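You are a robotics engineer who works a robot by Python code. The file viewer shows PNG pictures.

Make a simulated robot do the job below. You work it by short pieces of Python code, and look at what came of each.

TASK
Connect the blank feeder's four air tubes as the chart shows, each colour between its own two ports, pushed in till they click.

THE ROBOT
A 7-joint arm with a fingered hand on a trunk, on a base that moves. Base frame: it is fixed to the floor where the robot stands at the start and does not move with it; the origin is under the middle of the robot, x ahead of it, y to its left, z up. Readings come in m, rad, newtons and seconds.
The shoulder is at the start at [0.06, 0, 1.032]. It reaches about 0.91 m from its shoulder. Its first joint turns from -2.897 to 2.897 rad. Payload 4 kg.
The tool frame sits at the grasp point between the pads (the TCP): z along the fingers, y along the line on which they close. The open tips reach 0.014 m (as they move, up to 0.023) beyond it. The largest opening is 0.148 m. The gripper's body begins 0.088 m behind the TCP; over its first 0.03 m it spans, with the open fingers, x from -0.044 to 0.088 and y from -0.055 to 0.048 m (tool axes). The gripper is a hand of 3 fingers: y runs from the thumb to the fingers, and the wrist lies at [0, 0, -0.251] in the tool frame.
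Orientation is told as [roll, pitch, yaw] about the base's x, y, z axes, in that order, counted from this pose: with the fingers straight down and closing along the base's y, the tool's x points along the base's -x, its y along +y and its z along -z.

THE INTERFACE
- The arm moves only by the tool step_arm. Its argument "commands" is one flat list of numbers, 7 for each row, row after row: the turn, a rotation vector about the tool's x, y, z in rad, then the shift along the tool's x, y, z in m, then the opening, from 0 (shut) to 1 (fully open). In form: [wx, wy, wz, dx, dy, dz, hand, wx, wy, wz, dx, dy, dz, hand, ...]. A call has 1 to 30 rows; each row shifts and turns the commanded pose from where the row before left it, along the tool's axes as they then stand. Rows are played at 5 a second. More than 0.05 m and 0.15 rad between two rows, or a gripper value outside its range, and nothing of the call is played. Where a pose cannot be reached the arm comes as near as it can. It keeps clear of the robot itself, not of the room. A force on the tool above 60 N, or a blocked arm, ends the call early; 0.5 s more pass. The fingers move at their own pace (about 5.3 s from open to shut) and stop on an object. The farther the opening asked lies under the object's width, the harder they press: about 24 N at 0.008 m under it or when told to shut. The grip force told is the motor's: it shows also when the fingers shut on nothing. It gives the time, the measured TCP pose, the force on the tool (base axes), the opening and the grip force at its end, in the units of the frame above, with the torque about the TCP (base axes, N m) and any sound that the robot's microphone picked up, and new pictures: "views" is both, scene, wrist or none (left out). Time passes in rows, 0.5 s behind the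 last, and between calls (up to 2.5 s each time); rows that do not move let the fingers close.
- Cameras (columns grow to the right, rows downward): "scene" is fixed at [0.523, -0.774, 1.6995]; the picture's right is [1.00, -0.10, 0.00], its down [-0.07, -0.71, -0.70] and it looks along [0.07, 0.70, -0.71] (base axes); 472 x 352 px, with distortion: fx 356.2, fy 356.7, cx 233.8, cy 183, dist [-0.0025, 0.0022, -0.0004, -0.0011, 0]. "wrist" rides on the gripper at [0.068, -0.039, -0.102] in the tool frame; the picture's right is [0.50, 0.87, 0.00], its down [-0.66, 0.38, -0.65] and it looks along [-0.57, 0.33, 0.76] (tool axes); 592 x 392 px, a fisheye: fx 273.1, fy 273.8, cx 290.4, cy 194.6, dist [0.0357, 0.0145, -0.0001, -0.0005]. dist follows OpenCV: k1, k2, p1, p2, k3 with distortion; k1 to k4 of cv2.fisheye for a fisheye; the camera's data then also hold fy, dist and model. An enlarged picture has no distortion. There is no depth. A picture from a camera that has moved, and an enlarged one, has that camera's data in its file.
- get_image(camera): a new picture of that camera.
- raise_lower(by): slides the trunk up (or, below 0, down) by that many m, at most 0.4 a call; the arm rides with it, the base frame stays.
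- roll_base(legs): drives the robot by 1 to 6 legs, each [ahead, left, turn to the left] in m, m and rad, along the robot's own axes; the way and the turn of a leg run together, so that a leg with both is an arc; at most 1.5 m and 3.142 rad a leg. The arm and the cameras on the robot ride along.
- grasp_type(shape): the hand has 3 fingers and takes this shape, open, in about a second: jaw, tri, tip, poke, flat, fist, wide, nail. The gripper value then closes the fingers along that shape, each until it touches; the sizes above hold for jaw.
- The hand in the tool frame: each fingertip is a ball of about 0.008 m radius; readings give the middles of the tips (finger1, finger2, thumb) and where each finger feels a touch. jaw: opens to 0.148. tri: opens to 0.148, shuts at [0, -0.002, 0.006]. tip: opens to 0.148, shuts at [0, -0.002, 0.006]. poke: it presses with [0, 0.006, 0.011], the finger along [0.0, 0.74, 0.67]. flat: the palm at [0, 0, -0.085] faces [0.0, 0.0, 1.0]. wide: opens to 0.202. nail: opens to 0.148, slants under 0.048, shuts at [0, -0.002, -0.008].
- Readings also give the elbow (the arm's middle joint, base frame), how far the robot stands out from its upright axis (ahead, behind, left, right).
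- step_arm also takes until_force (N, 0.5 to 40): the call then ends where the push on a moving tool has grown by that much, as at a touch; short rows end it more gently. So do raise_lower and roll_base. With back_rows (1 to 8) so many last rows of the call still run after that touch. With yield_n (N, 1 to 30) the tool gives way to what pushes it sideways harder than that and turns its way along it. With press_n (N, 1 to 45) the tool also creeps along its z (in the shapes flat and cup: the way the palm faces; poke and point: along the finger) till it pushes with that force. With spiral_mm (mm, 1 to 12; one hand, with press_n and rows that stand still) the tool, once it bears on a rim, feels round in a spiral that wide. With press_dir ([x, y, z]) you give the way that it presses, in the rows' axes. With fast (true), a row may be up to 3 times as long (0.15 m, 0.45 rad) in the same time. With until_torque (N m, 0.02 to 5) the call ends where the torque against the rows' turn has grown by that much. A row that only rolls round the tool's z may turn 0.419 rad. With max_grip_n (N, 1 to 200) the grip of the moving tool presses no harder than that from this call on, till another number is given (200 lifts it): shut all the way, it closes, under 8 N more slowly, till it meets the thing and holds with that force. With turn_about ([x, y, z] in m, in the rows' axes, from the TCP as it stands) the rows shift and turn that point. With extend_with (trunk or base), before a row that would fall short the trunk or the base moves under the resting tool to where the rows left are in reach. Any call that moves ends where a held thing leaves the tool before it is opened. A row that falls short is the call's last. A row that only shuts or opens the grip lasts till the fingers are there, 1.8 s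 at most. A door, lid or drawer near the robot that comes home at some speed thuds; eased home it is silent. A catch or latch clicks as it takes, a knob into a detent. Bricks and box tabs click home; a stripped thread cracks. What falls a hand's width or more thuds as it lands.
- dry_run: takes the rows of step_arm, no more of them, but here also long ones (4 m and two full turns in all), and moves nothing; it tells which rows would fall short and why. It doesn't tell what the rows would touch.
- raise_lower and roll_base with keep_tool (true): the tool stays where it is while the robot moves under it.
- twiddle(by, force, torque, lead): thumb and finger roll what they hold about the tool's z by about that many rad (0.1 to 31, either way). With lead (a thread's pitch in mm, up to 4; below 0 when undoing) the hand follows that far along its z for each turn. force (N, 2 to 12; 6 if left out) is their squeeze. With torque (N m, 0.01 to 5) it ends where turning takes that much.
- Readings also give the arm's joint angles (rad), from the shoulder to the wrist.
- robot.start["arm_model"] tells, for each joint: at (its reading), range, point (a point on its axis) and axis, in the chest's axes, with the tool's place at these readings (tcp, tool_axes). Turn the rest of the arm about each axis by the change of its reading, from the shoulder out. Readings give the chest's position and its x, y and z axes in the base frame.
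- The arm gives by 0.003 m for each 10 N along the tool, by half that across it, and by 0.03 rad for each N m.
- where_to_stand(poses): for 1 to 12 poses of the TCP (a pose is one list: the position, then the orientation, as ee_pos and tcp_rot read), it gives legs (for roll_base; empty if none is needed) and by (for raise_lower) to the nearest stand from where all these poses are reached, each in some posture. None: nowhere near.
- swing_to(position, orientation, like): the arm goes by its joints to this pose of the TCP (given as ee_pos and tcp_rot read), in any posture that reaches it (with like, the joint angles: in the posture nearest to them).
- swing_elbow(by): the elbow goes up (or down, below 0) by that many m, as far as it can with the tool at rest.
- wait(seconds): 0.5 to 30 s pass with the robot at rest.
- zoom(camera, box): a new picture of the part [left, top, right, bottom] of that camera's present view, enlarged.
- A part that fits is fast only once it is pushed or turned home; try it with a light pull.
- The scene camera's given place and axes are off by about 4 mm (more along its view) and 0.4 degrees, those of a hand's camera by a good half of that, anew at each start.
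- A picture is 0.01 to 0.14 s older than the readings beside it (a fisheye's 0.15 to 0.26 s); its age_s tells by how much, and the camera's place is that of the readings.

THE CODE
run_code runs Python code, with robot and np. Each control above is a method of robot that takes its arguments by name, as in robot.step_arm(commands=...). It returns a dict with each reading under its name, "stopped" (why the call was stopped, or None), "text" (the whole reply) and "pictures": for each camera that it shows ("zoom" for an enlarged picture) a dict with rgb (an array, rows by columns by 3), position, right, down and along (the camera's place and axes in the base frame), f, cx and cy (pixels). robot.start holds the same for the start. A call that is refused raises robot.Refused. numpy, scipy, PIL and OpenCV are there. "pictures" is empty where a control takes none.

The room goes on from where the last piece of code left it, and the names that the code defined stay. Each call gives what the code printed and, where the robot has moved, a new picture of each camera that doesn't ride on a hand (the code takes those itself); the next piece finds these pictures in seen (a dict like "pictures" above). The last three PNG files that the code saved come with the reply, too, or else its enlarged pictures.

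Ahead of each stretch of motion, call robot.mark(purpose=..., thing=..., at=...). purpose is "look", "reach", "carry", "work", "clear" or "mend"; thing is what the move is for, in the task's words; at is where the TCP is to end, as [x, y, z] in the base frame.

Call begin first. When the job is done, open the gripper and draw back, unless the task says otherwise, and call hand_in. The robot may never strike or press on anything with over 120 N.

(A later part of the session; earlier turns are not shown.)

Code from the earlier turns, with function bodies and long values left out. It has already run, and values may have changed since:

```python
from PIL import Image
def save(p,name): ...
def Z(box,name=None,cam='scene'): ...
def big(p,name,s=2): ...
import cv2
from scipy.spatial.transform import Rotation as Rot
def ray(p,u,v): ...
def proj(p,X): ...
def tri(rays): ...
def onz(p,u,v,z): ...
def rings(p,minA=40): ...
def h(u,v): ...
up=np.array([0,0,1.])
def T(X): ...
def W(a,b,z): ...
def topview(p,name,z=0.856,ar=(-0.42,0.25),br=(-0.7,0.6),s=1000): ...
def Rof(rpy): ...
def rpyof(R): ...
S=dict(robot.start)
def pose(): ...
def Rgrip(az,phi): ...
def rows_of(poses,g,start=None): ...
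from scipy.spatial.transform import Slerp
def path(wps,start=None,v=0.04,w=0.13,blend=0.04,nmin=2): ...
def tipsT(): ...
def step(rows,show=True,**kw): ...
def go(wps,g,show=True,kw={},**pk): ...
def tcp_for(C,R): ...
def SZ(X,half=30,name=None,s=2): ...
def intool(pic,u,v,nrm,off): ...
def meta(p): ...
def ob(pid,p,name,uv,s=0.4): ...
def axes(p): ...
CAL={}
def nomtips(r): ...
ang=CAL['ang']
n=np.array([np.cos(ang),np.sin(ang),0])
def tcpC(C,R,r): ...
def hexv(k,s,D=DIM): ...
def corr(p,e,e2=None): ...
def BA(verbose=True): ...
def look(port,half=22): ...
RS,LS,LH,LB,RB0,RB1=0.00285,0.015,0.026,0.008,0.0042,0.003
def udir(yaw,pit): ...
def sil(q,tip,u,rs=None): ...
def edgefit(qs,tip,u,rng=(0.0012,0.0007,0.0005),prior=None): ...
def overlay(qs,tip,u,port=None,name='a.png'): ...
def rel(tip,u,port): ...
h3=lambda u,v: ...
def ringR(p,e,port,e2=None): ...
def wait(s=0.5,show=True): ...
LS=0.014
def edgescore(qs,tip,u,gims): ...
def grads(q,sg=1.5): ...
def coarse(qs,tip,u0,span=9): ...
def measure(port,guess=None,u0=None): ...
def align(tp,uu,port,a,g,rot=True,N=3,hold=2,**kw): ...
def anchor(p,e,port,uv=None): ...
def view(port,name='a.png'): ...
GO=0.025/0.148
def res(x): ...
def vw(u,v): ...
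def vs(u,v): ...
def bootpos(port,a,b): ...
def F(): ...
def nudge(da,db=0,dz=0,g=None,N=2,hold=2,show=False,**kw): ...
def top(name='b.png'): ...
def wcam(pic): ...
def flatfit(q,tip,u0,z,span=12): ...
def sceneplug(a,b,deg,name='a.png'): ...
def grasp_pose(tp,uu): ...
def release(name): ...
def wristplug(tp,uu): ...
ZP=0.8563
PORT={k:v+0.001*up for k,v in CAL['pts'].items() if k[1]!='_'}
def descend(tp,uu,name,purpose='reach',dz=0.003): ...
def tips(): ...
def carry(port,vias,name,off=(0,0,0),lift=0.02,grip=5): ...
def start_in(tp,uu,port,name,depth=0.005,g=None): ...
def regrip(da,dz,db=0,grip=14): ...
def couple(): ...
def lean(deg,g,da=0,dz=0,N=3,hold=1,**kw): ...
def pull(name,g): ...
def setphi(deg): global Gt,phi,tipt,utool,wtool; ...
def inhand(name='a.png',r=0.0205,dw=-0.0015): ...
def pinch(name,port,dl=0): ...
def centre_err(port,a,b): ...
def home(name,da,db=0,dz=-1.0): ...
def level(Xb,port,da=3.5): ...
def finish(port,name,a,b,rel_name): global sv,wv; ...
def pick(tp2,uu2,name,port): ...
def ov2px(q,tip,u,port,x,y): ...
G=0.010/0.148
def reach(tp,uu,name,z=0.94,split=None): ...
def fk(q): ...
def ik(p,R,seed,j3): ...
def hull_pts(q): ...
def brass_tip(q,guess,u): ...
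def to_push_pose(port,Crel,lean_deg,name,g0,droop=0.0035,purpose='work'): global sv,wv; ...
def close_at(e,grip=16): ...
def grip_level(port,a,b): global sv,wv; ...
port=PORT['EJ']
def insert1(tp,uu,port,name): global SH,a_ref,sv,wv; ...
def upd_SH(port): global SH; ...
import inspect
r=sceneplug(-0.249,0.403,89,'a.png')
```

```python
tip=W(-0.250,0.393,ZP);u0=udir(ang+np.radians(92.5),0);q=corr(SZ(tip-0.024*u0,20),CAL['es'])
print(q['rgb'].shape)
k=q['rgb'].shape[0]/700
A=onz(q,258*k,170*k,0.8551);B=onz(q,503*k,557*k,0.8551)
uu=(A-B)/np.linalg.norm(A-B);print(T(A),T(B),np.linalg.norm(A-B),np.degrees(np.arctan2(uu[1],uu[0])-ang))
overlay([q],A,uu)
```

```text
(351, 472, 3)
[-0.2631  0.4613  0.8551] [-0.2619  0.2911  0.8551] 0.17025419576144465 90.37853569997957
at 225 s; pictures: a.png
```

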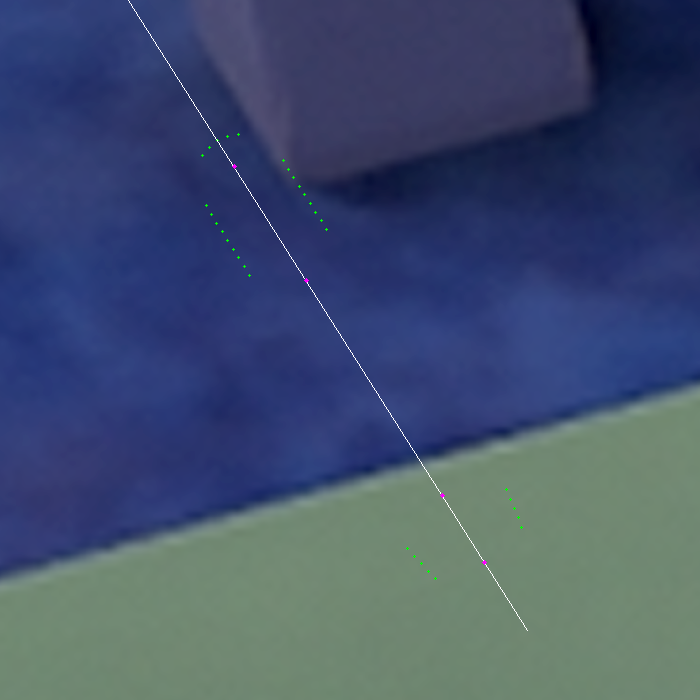

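```python
uu=udir(ang+np.radians(91.5),0);tp=W(-0.2502,0.3925,0.8551)
overlay([q],tp,uu)
tp=W(-0.2505,0.3895,ZP)
tg,Rg,u,l=grasp_pose(tp,uu);pre=tg+0.026*up+0.012*l-0.012*u;p,R=pose()
def mixR(f): return Slerp([0,1],Rot.from_matrix([R,Rg]))([f]).as_matrix()[0]
a=p+0.2*(pre-p)-0.015*n;a[2]=0.94;b=p+0.85*(pre-p);b[2]=0.93
ps=path([(a,mixR(0.15)),(b,mixR(0.9)),(pre,Rg)],v=0.04,w=0.125)
print(len(ps),T(p),T(a),T(b),T(pre))
print(robot.dry_run(commands=rows_of(ps+[(tg,Rg)],GO))['text'])
```

```text
17 [-0.0488 -0.1115  0.8996] [-0.1063 -0.021   0.94  ] [-0.2294  0.273   0.93  ] [-0.2612  0.3409  0.8976]
every row is in reach
fingertips at the last pose, as now bent (base frame): [[0.33, 0.433, 0.885], [0.354, 0.424, 0.861], [0.322, 0.41, 0.861]]
at 225 s; pictures: scene, a.png
```

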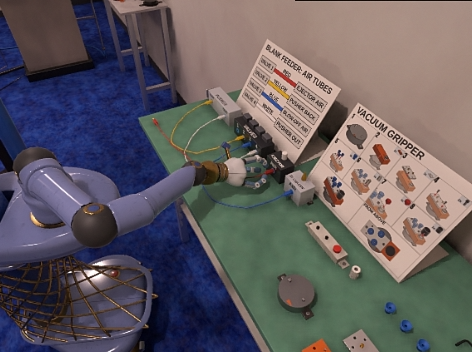

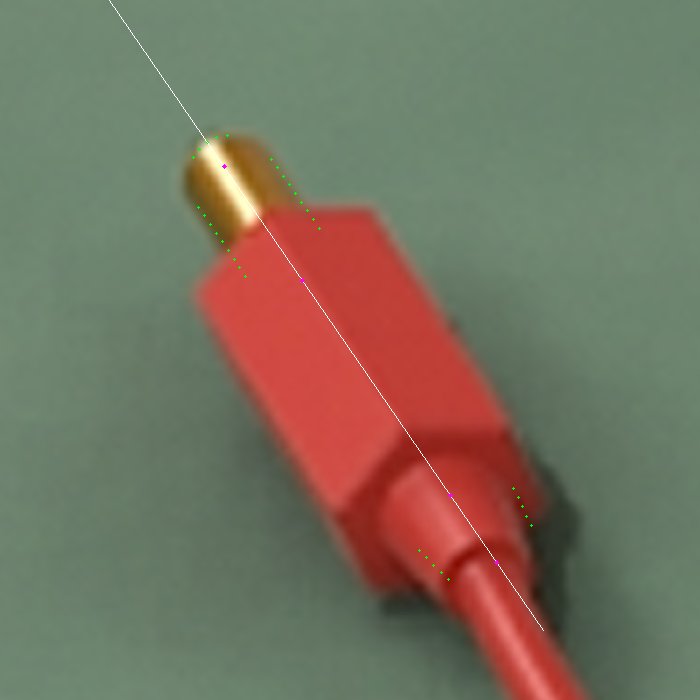

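```python
uu=udir(ang+np.radians(89.7),0)
reach(tp,uu,'red tube, left end')
tp2,uu2=wristplug(tp,uu)
```

```text
19 every row is in reach
err [-0.3  2.   0.3] [0.298, 0.929, 1.115, 2.047, 0.328, 0.414, -0.675] elbow [-0.4254 -0.0813  1.2202] None None
plug tip [-249.9  395.4  856.3] dir 90.0 rms 1.56
at 229 s; pictures: scene, a.png, b.png
```

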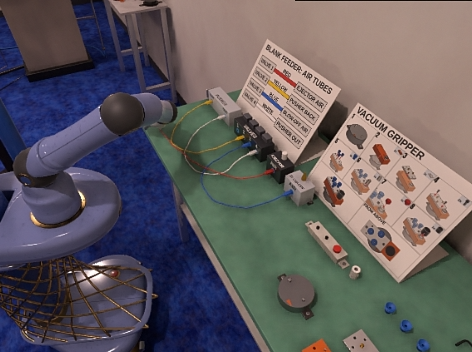

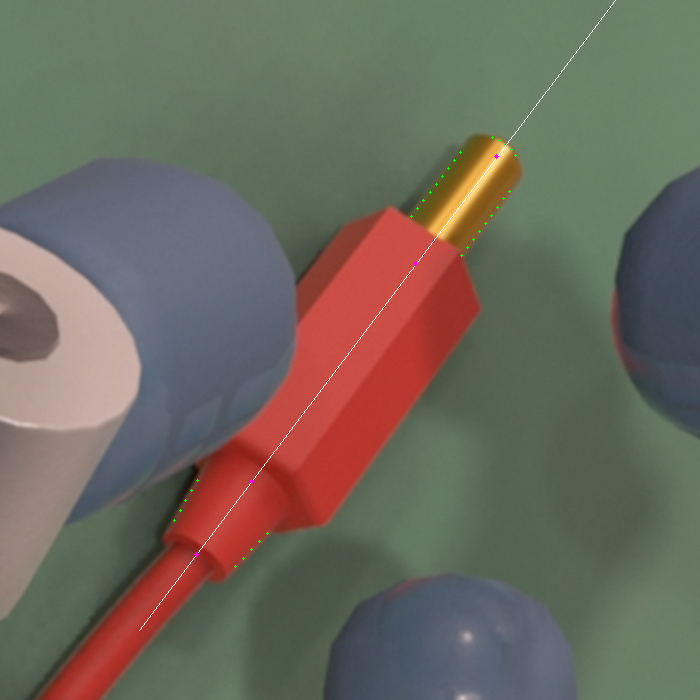

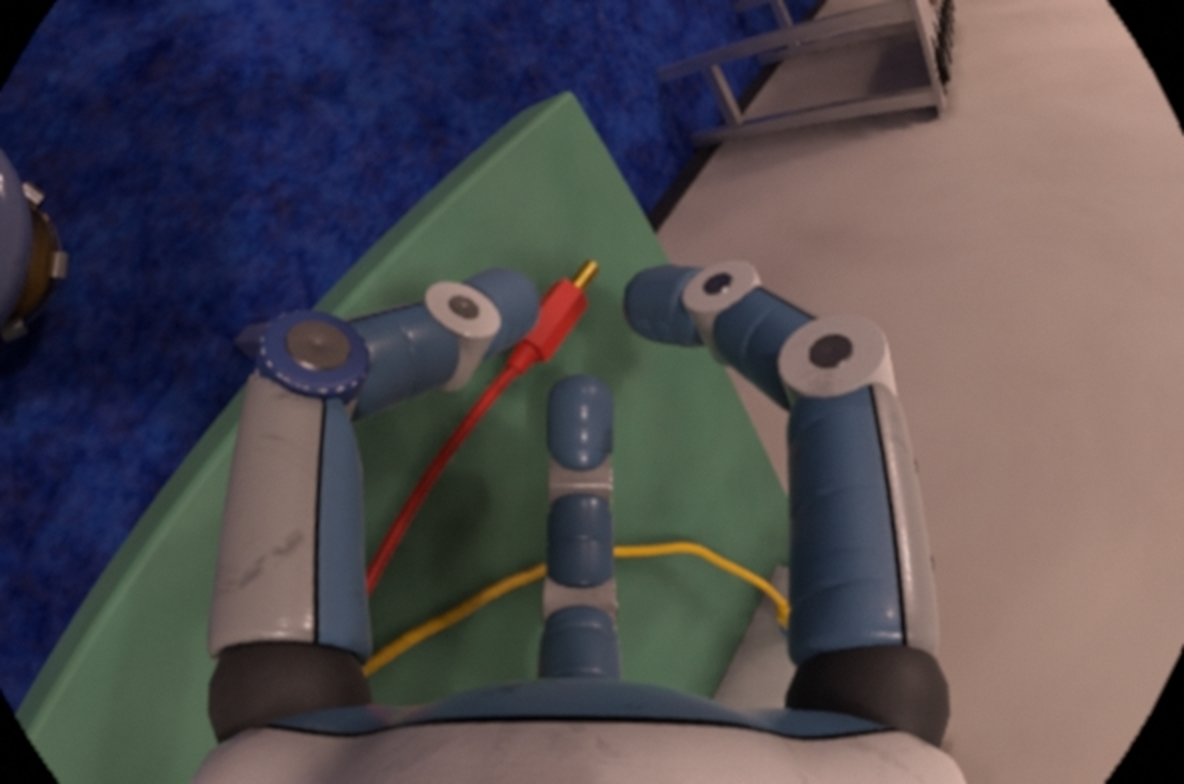

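```python
port=PORT['V1']
pick(tp2,uu2,'red tube, left end',port)
print(S['joint angles'])
```

```text
down [ 0.2 -3.2 -2.2] [-0.2  0.6  3.2] None
tips [array([16.7,  0.3, 12.8]), array([ -0.9, -18.4, -10.5]), array([ -1.5,  16.3, -10.2])] 
touch [None, array([ -1.6, -20.2, -20.9]), array([  2.4,  15.1, -20.2])] 0.0251 0.1
tip from pinch centre [37.6  0.3 -1.5]
pinch [-1.2 -0.8  4.4]
tips [array([7.2, 0.4, 5. ]), array([  1.8, -14. ,  -8.7]), array([ 0.7, 11.3, -7.5])] 
touch [None, array([ 1.4, -8. , -8.8]), array([  1.9,   8.9, -14. ])] 0.0137 3.9
tip from pinch centre [37.2 -1.2 -2. ]
lift [-0.5  0.2 -0.6] None
tips [array([8.9, 0.1, 5.6]), array([ -0.5, -14. ,  -8.6]), array([ 0.3, 12.5, -9.1])] 
touch [None, array([ 0.5, -6.7, -9.5]), array([ 0.8,  6.2, -9.8])] 0.0132 3.1
tip from pinch centre [36.8 -1.4 -2. ]
[0.227, 0.948, 1.082, 1.979, 0.314, 0.422, -0.66]
at 233 s; pictures: scene, c.png, a.png, b.png
```

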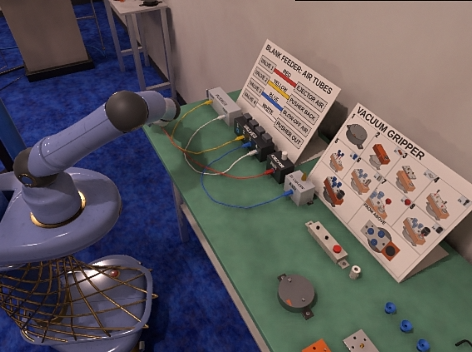

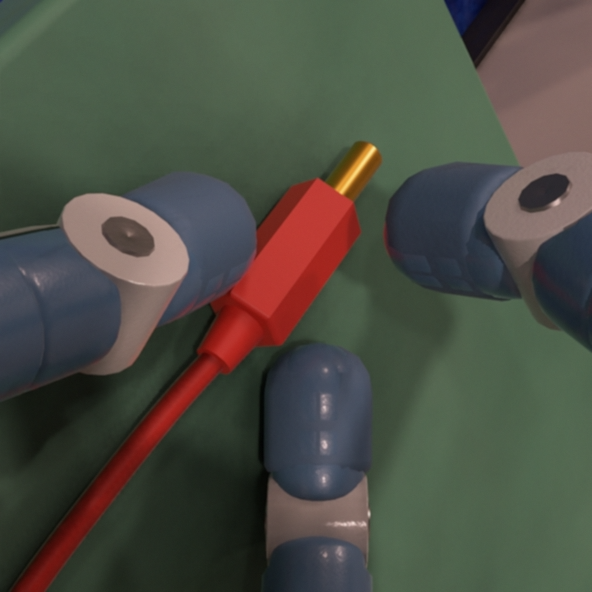

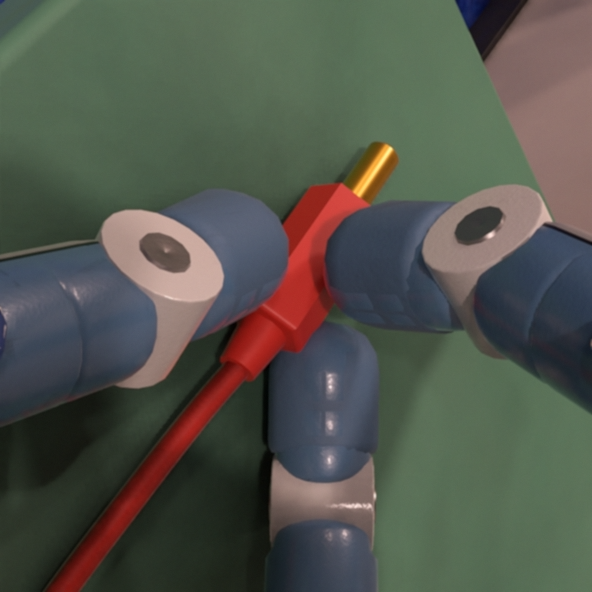

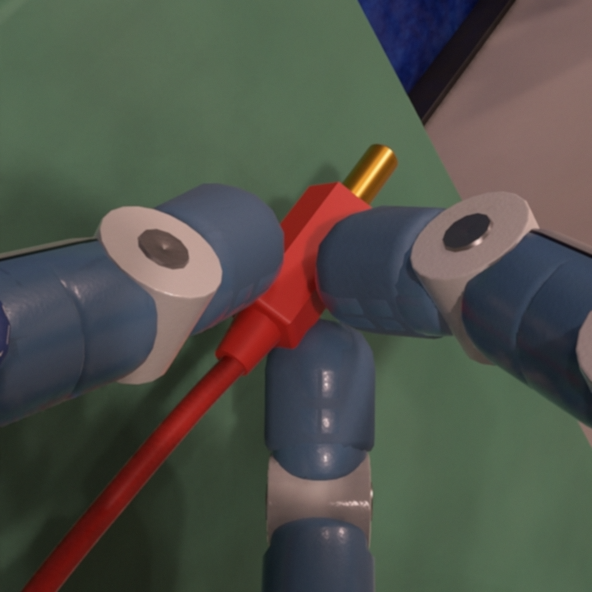

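```python
top()
z=Z([135,95,275,200]);big(z,'a.png')
big(robot.get_image(camera='wrist')['pictures']['wrist'],'c.png')
```

```text
at 233 s; pictures: b.png, a.png, c.png
```

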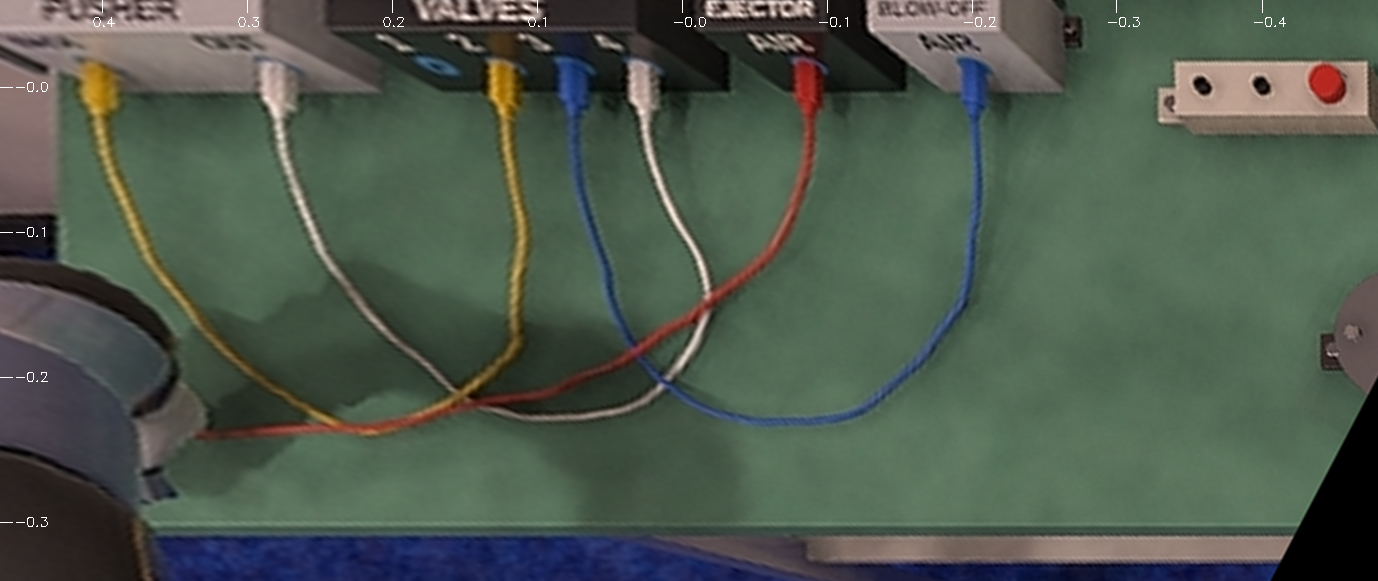

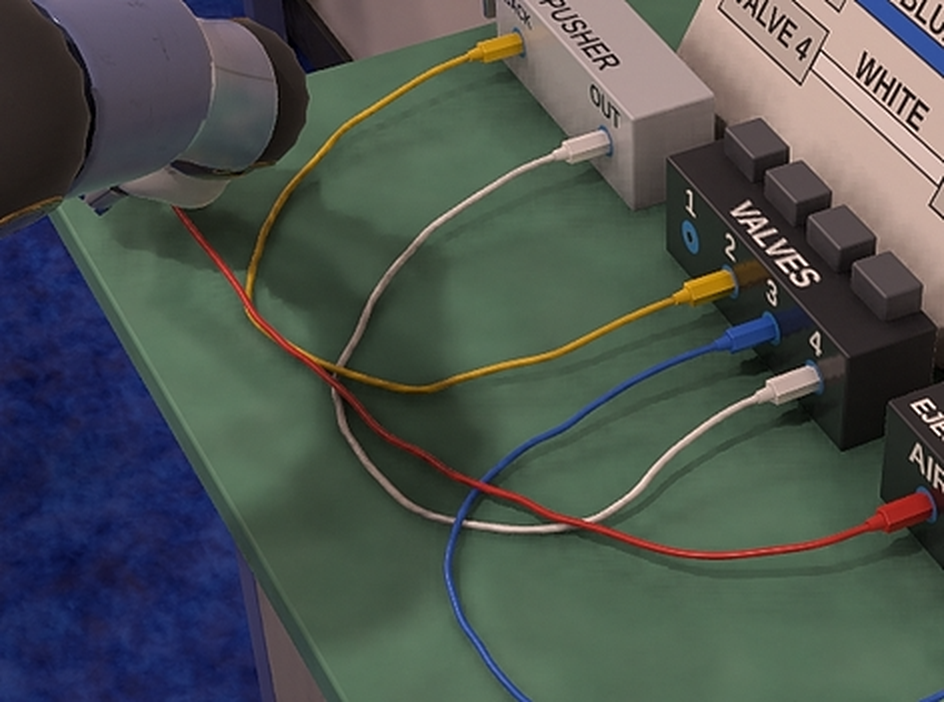

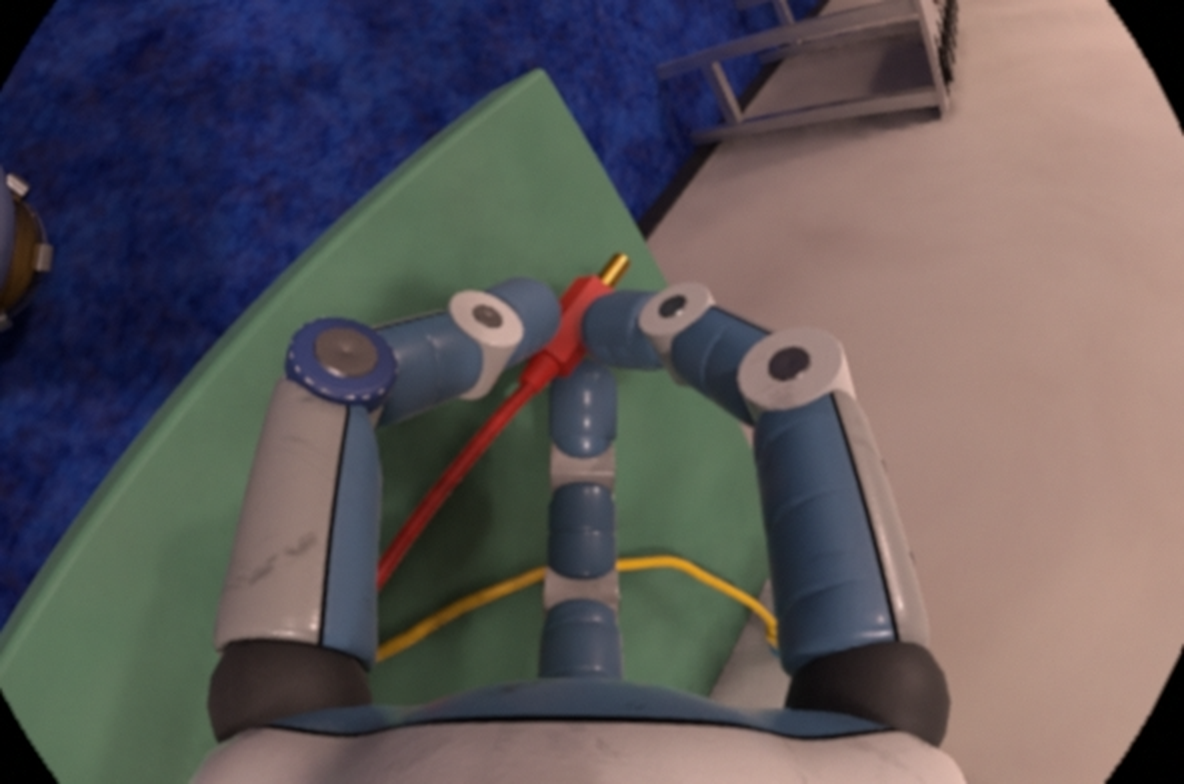

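```python
ok=carry(port,[(-0.228,0.315,0.945,73),(-0.15,0.21,0.965,40),(-0.078,0.147,0.93,8)],'red tube to VALVE 1',off=(-0.0025,-0.003,0.0015),lift=0)
top()
tp,uu,M_=measure(port)
```

```text
19 every row is in reach
carried [-1.3 -0.5 -1.8] [ 0.1  0.2 -0.6] [0.272, 0.925, 1.068, 2.023, 0.777, -0.81, -0.164] None None
tips [array([8.9, 0.1, 5.6]), array([  1.3, -13.6, -10.6]), array([ 0.7, 12.5, -8.6])] 
touch [None, array([  0.9,  -8.2, -10.8]), array([-0.6,  5.6, -9.3])] 0.0121 3.0
anchor [ 1.6  3.6 -0.5] 0.8 gap 0.14
tip-port mm a,b,z [-11.65  -1.54  -0.29] yaw,pitch deg [1.54 1.22]
tip-port mm a,b,z [-11.61  -1.64  -0.26] yaw,pitch deg [1.41 1.44]
rms 2.36 in grip frame [ 0.0383 -0.0028 -0.0117] [0.9996 0.0238 0.017 ]
at 237 s; pictures: scene, b.png, a.png
```

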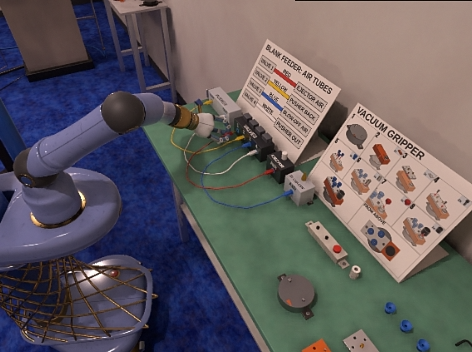

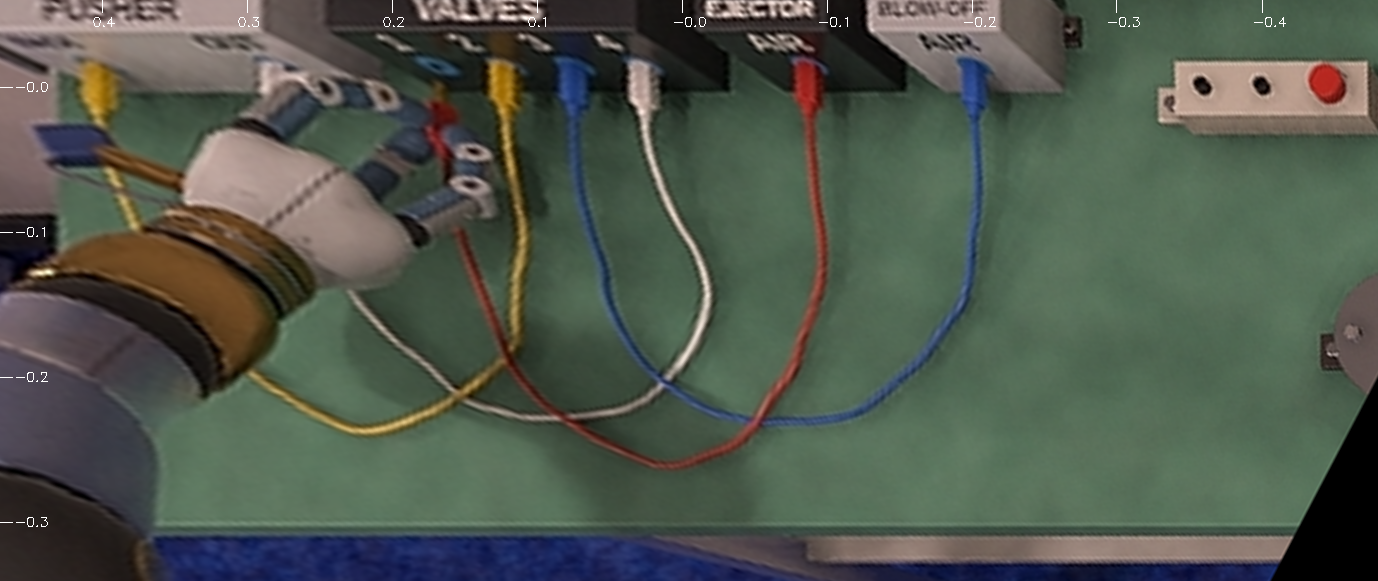

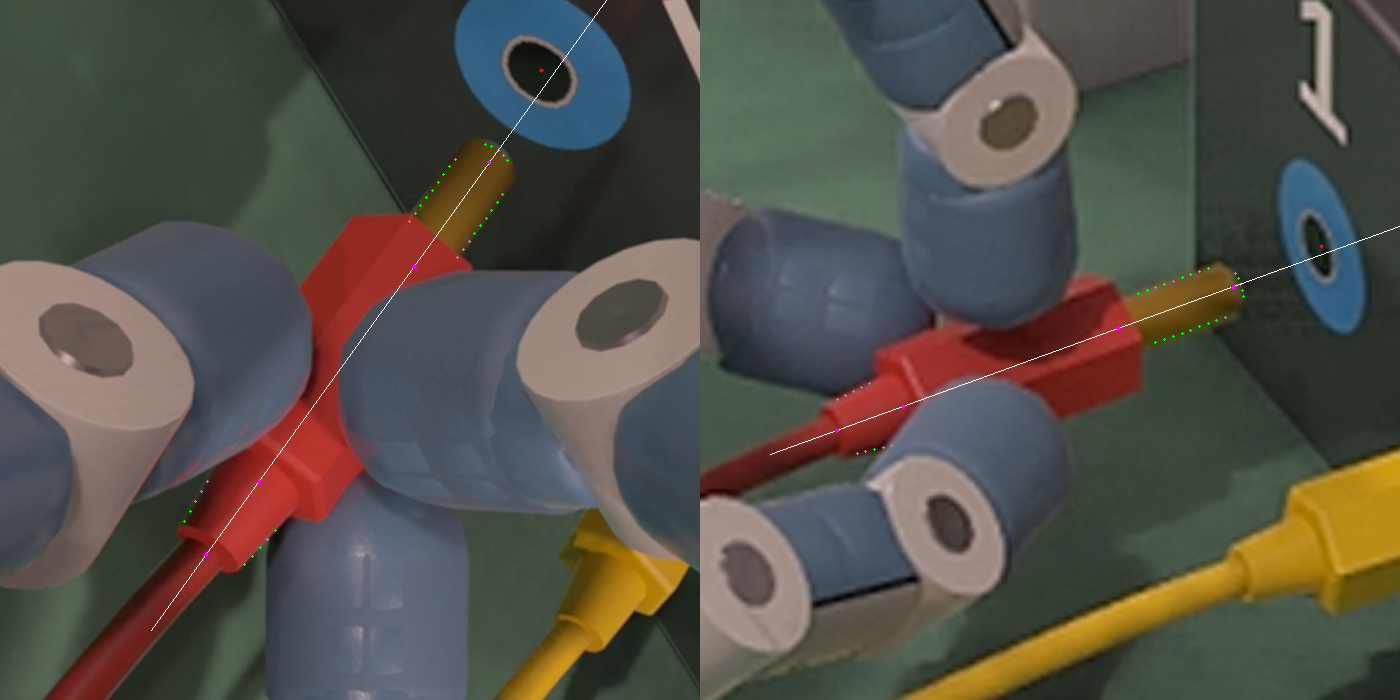

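```python
print(insert1(tp,uu,port,'red tube into VALVE 1'))
```

```text
in [-1.6  0.9  1.8] [-2.3 -0.1  0.2] None
tips [array([ 7.2, -0. ,  5.3]), array([  1. , -13.3,  -9.4]), array([-0.3, 11.1, -7.9])] 
touch [None, array([ -0.2,  -8.1, -10.5]), array([ -0.3,   6.6, -10.2])] 0.0126 5.1
True
at 239 s; pictures: scene, b.png
```

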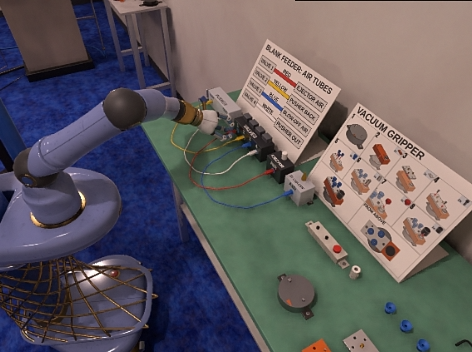

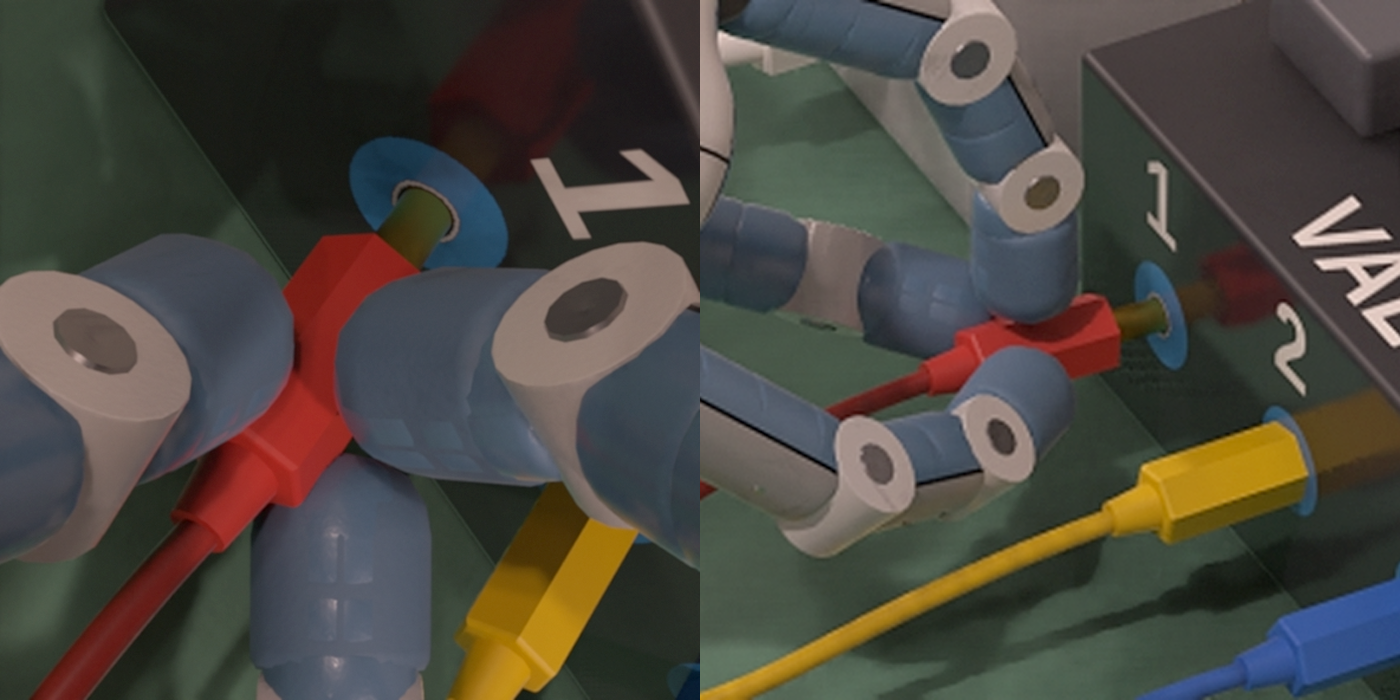

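```python
print(LS,LH,LB)
Xb=bootpos(port,(198,531),(927,378))
```

```text
0.014 0.026 0.008
boot-port [-44.5673   0.9815   1.6992] gap 0.2768497434027556
at 239 s; pictures: none, as the robot has not moved
```

```python
nudge(1.0,-0.5,-0.8,g=G,N=1,hold=1);tips()
wv,sv=view(port)
```

```text
T [-35.5 139.  892.4] F [-3.7  0.4  0.2] grip 0.0123 4.7 []
tips [array([6.4, 0.6, 3.2]), array([  1. , -13.3,  -9.4]), array([-0.3, 11.1, -7.9])] 
touch [None, array([ 0.6, -7.3, -9.1]), array([ 0.7,  5.6, -9.7])] 0.0123 4.7
at 239 s; pictures: scene, a.png
```

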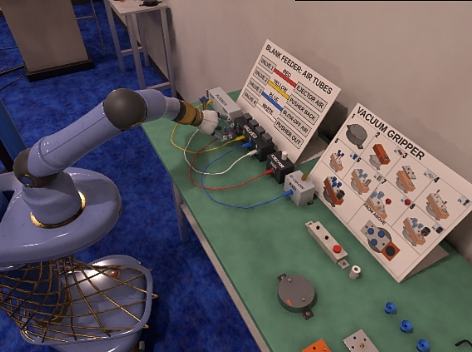

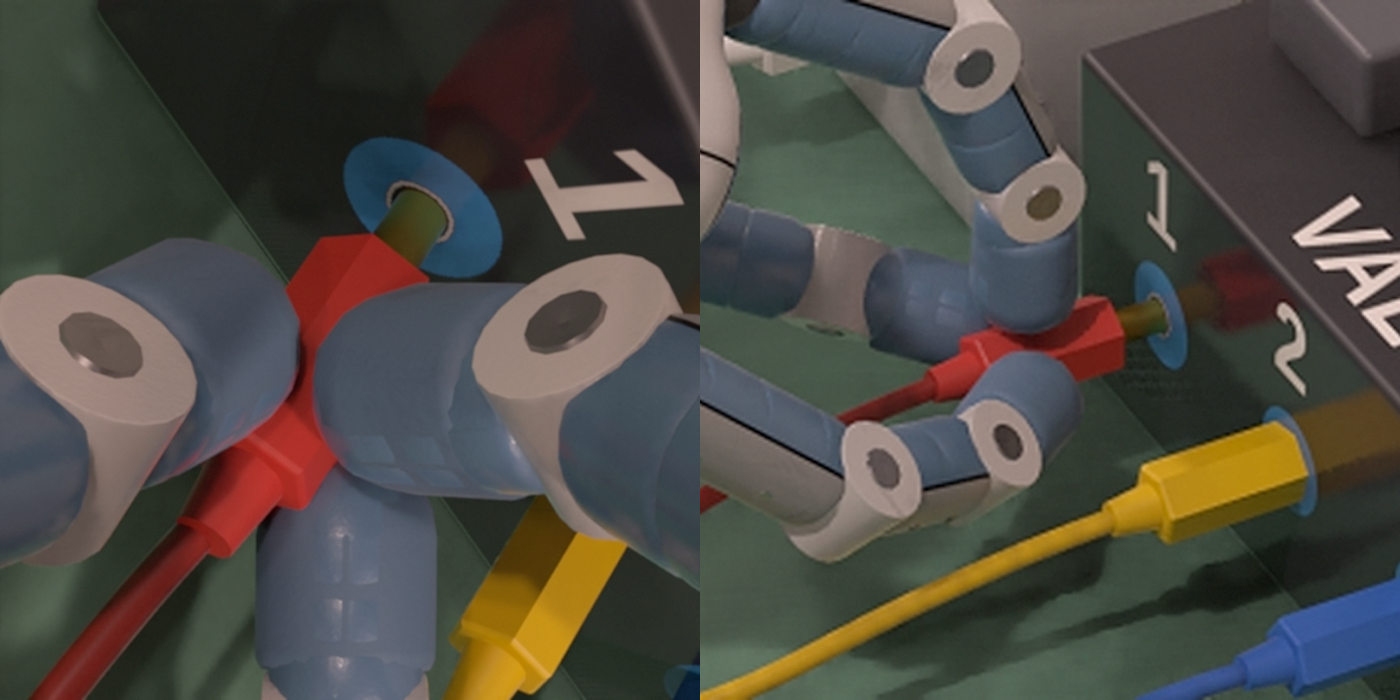

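```python
Xb=bootpos(port,(204,537),(932,383))
upd_SH(port)
to_push_pose(port,(-31.5,1.0,-7.3),66,'red tube into VALVE 1',G,droop=0.0045)
```

```text
boot-port [-44.0444  -0.4966   1.708 ] gap 0.9730612505414191
SH [ 0.0014  0.0027 -0.0001]
at [-0.7  0.3 -0. ] [-0.   0.2  0.6] None [0.26, 1.084, 1.033, 2.046, 0.386, -1.009, 0.024]
tips [array([13.1,  0.6, 15. ]), array([  2.2, -15.7, -11.5]), array([  0.6,  16.3, -11.2])] 
touch [] 0.0227 0.0
at 242 s; pictures: scene, a.png
```

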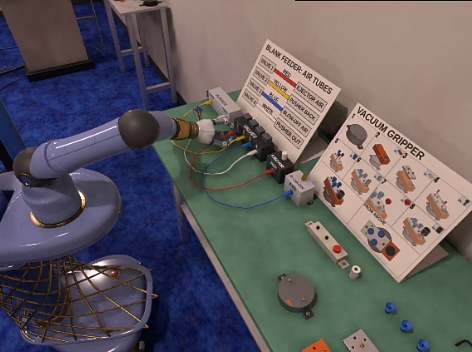

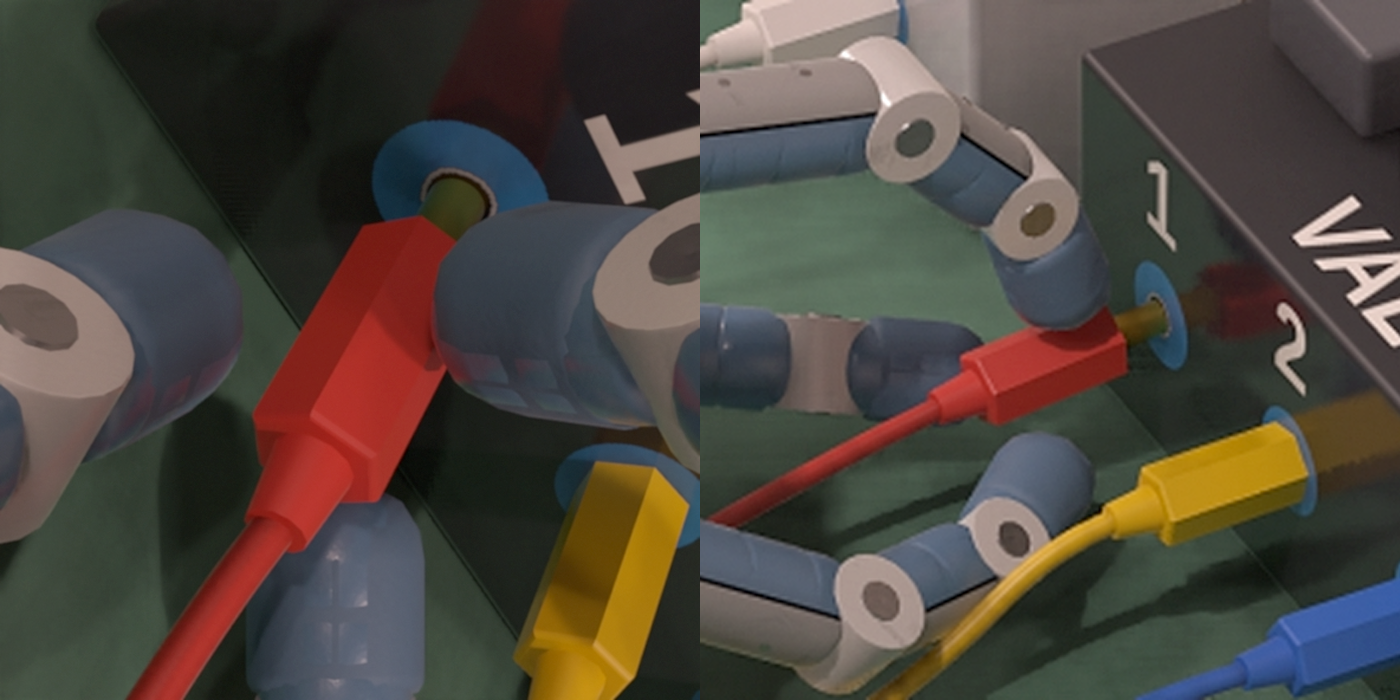

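```python
grip_level(port,(276,530),(937,409))
```

```text
Traceback (most recent call last):
  File "code68", line 3, in centre_err
    Xb=bootpos(port,a,b);q=wcam(wv);qa,_=anchor(q,np.zeros(6),port);sh=qa['position']-q['position'];p,R=pose()
  File "code33", line 5, in bootpos
    qw,_=anchor(wv,CAL['ew'],port);qs_,_=anchor(sv,CAL['es'],port)
         ~~~~~~^^^^^^^^^^^^^^^^^^^
  File "code26", line 31, in anchor
    s=least_squares(lambda x:np.r_[(np.linalg.norm(H-x[:2],axis=1)-x[2])/0.00015],c,x_scale=.001,loss='cauchy');c=s.x
  File "code26", line 31, in <lambda>
    s=least_squares(lambda x:np.r_[(np.linalg.norm(H-x[:2],axis=1)-x[2])/0.00015],c,x_scale=.001,loss='cauchy');c=s.x
                                                   ~^~~~~~
ValueError: operands could not be broadcast together with shapes (0,) (2,)
at 242 s; pictures: none, as the robot has not moved
```

```python
u_,v_=vw(400,170);print(wv['rgb'][int(v_),int(u_)])
```

```text
[10 27 37]
at 242 s; pictures: none, as the robot has not moved
```

```python
src=inspect.getsource(anchor).replace('(B_>55)','(B_>BMIN)').replace('(B_>G_+8)','(B_>G_+5)')
BMIN=28
exec(src)
for pic,e in ((wv,CAL['ew']),(sv,CAL['es'])):
    q,d=anchor(pic,e,port);print(d,q['ringr'],q['nring'],proj(q,port)*700/592)
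e,Xb=centre_err(port,(276,530),(937,409))
```

```text
2.782688075353388 0.009350326293486737 27 [458.465  199.3678]
0.8739693190665463 0.009614989298604949 54 [333.1144 186.4916]
boot-port [-43.5012  -0.9846  -3.5949] gap 0.9132038854409625
C now [-32.3635   1.281   -7.6569] move [ 0.829  -1.9947  0.9134] sh [ 0.0013  0.0027 -0.0004]
at 242 s; pictures: none, as the robot has not moved
```

```python
grip_level(port,(276,530),(937,409))
```

```text
boot-port [-43.5012  -0.9846  -3.5949] gap 0.9132038854409625
C now [-32.3635   1.281   -7.6569] move [ 0.829  -1.9947  0.9134] sh [ 0.0013  0.0027 -0.0004]
closed [-35.6 135.1 881.3] [-0.7  0.2  1.3] [ 0.   -0.08 -0.02]
tips [array([11.2, -0.7,  9. ]), array([ 4. , -9.3, -7.5]), array([ 2.5, 11.1, -8.7])] 
touch [array([14. ,  1.5,  5.1]), array([ 4. , -5.4, -4.7]), array([ 2.6,  6.6, -6.7])] 0.0084 15.8
T [-34.3 135.7 884.7] F [-5.1  0.3  1.7] grip 0.0091 16.1 []
couple [ 0.02  0.02 -0.02]
tips [array([11.2, -0.7,  9. ]), array([ 1.9, -9.9, -6.5]), array([ 2.5, 11.1, -8.7])] 
touch [array([11.8,  0.3,  4.5]), array([ 2.9, -5.4, -4.7]), array([ 3. ,  7.6, -6.6])] 0.0091 16.1
at 245 s; pictures: scene, a.png
```

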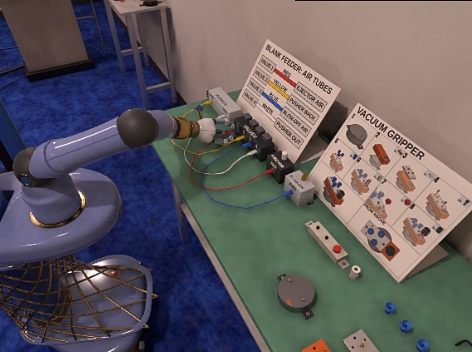

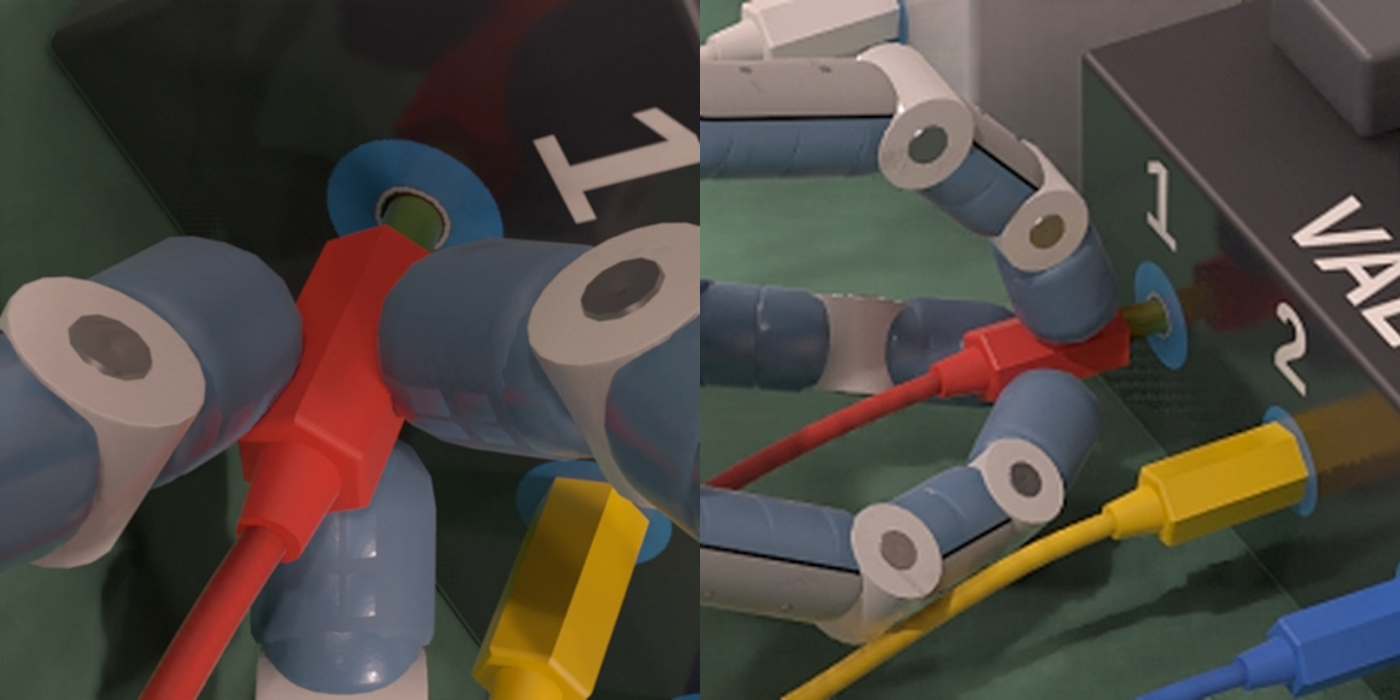

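```python
print(finish(port,'red tube into VALVE 1',(268,541),(939,381),'red tube, left end'))
```

```text
boot-port [-43.21    -0.8224   1.763 ] gap 0.1786825053441399
T [-23.3 137.8 883.7] F [-14.8  -0.4   5.8] grip 0.0094 15.8 ['heard: snap']
couple [-0.02 -0.09  0.01]
tips [array([ 9.8, -0.9,  8.7]), array([  2.6, -10.3,  -7.5]), array([ 2.5, 11.1, -8.7])] 
touch [array([12.8,  0.8,  4.1]), array([ 2.1, -5.7, -5.6]), array([ 3. ,  7.4, -5.8])] 0.0094 15.8
T [-24.8 136.6 882.8] F [2.7 0.8 5.7] grip 0.0088 16.2 []
released [0.4 0.6 0.7] 0.0245 None None
True
at 251 s; pictures: scene, a.png, b.png
```

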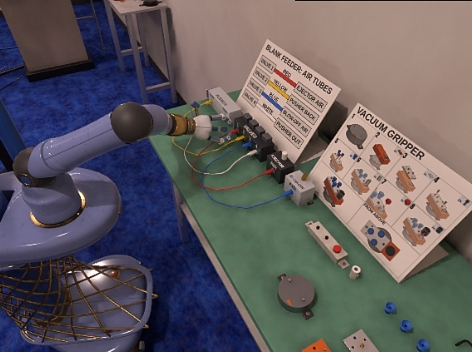

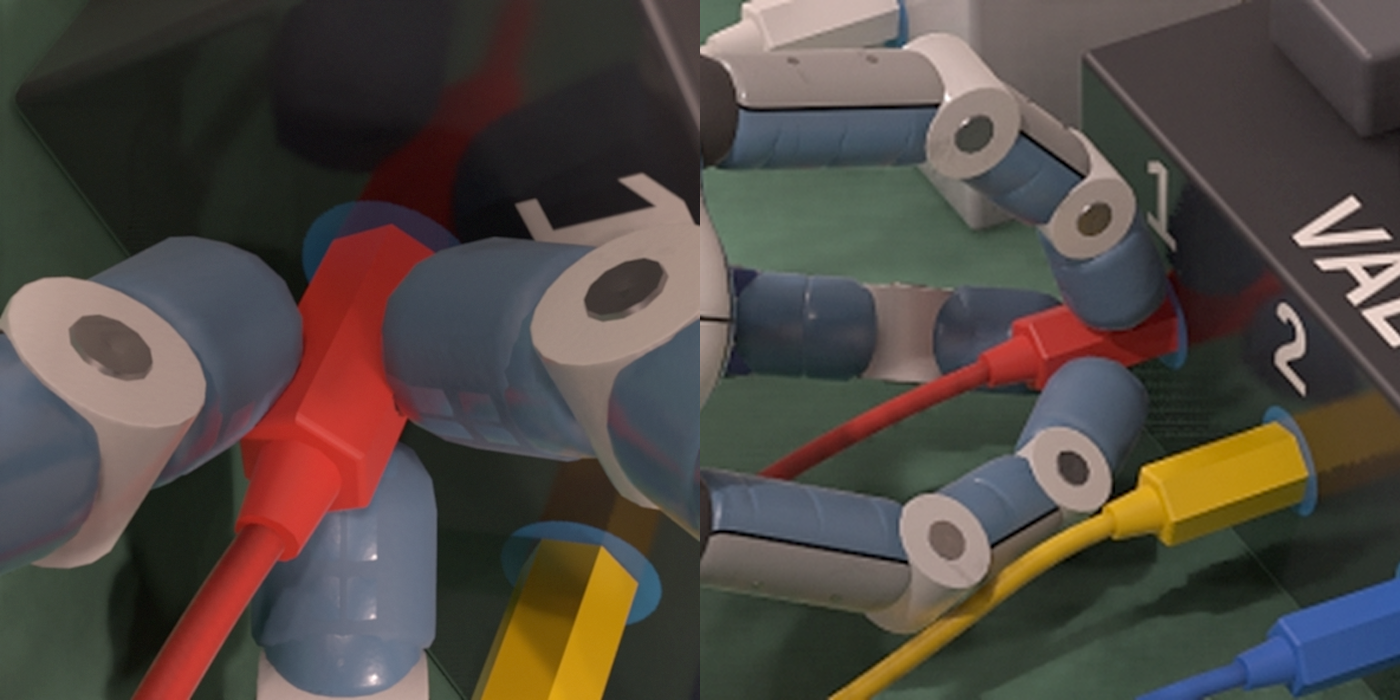

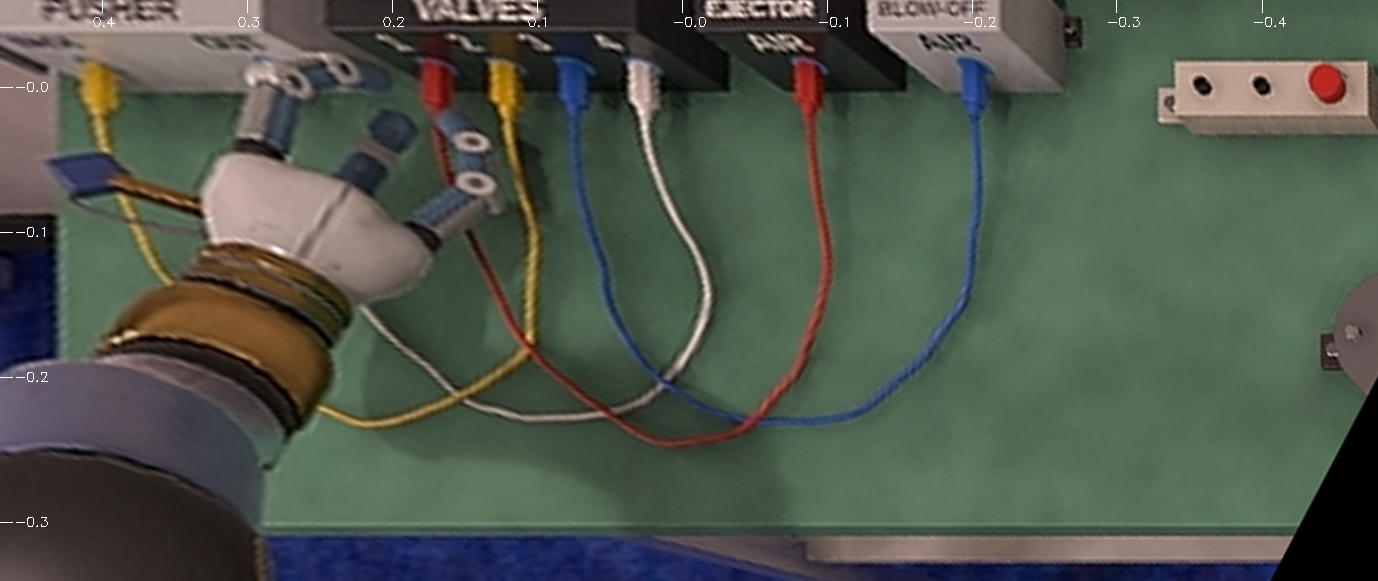

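```python
p,R=pose();end=W(-0.17,0.15,1.05);Re=Rgrip(ang,np.radians(52))
ps=path([(p+0.045*up-0.025*n,R),(end,Re)],v=0.02,w=0.08);ps+=[ps[-1]]
gs=[float(np.clip(GO+(1-GO)*(q_[0][2]-0.93)/0.1,GO,1)) for q_ in ps]
d=robot.dry_run(commands=rows_of(ps,gs))['text'];print(len(ps),d.split('\n')[0])
assert d.startswith('every row')
robot.mark(purpose='clear',thing='air tubes',at=end.tolist())
r=step(rows_of(ps,gs),show=False);print(T(pose()[0]),F(),S['grip_width'],r['stopped'],S.get('heard'),S['joint angles'])
ims=[]
for k in ['PB','PO','V1','V2','V3','V4','EJ','BL']:
    s=SZ(PORT[k]-0.012*n+0.006*up,14);im=cv2.resize(s['rgb'],(472,352));im=np.uint8(255*(im/255.)**0.8).copy();cv2.putText(im,k,(8,340),0,0.8,(255,255,255),2);ims.append(im)
Image.fromarray(np.vstack([np.hstack(ims[:4]),np.hstack(ims[4:])])).save('a.png')
big(Z([160,30,360,220]),'b.png')
big(Z([225,35,350,160]),'c.png')
```

```text
13 every row is in reach
[-0.168   0.1518  1.052 ] [-0.7 -0.4  0. ] 0.145 None None [0.911, 0.332, 1.745, 2.239, 1.543, -0.553, -0.482]
at 254 s; pictures: scene, a.png, b.png, c.png
```

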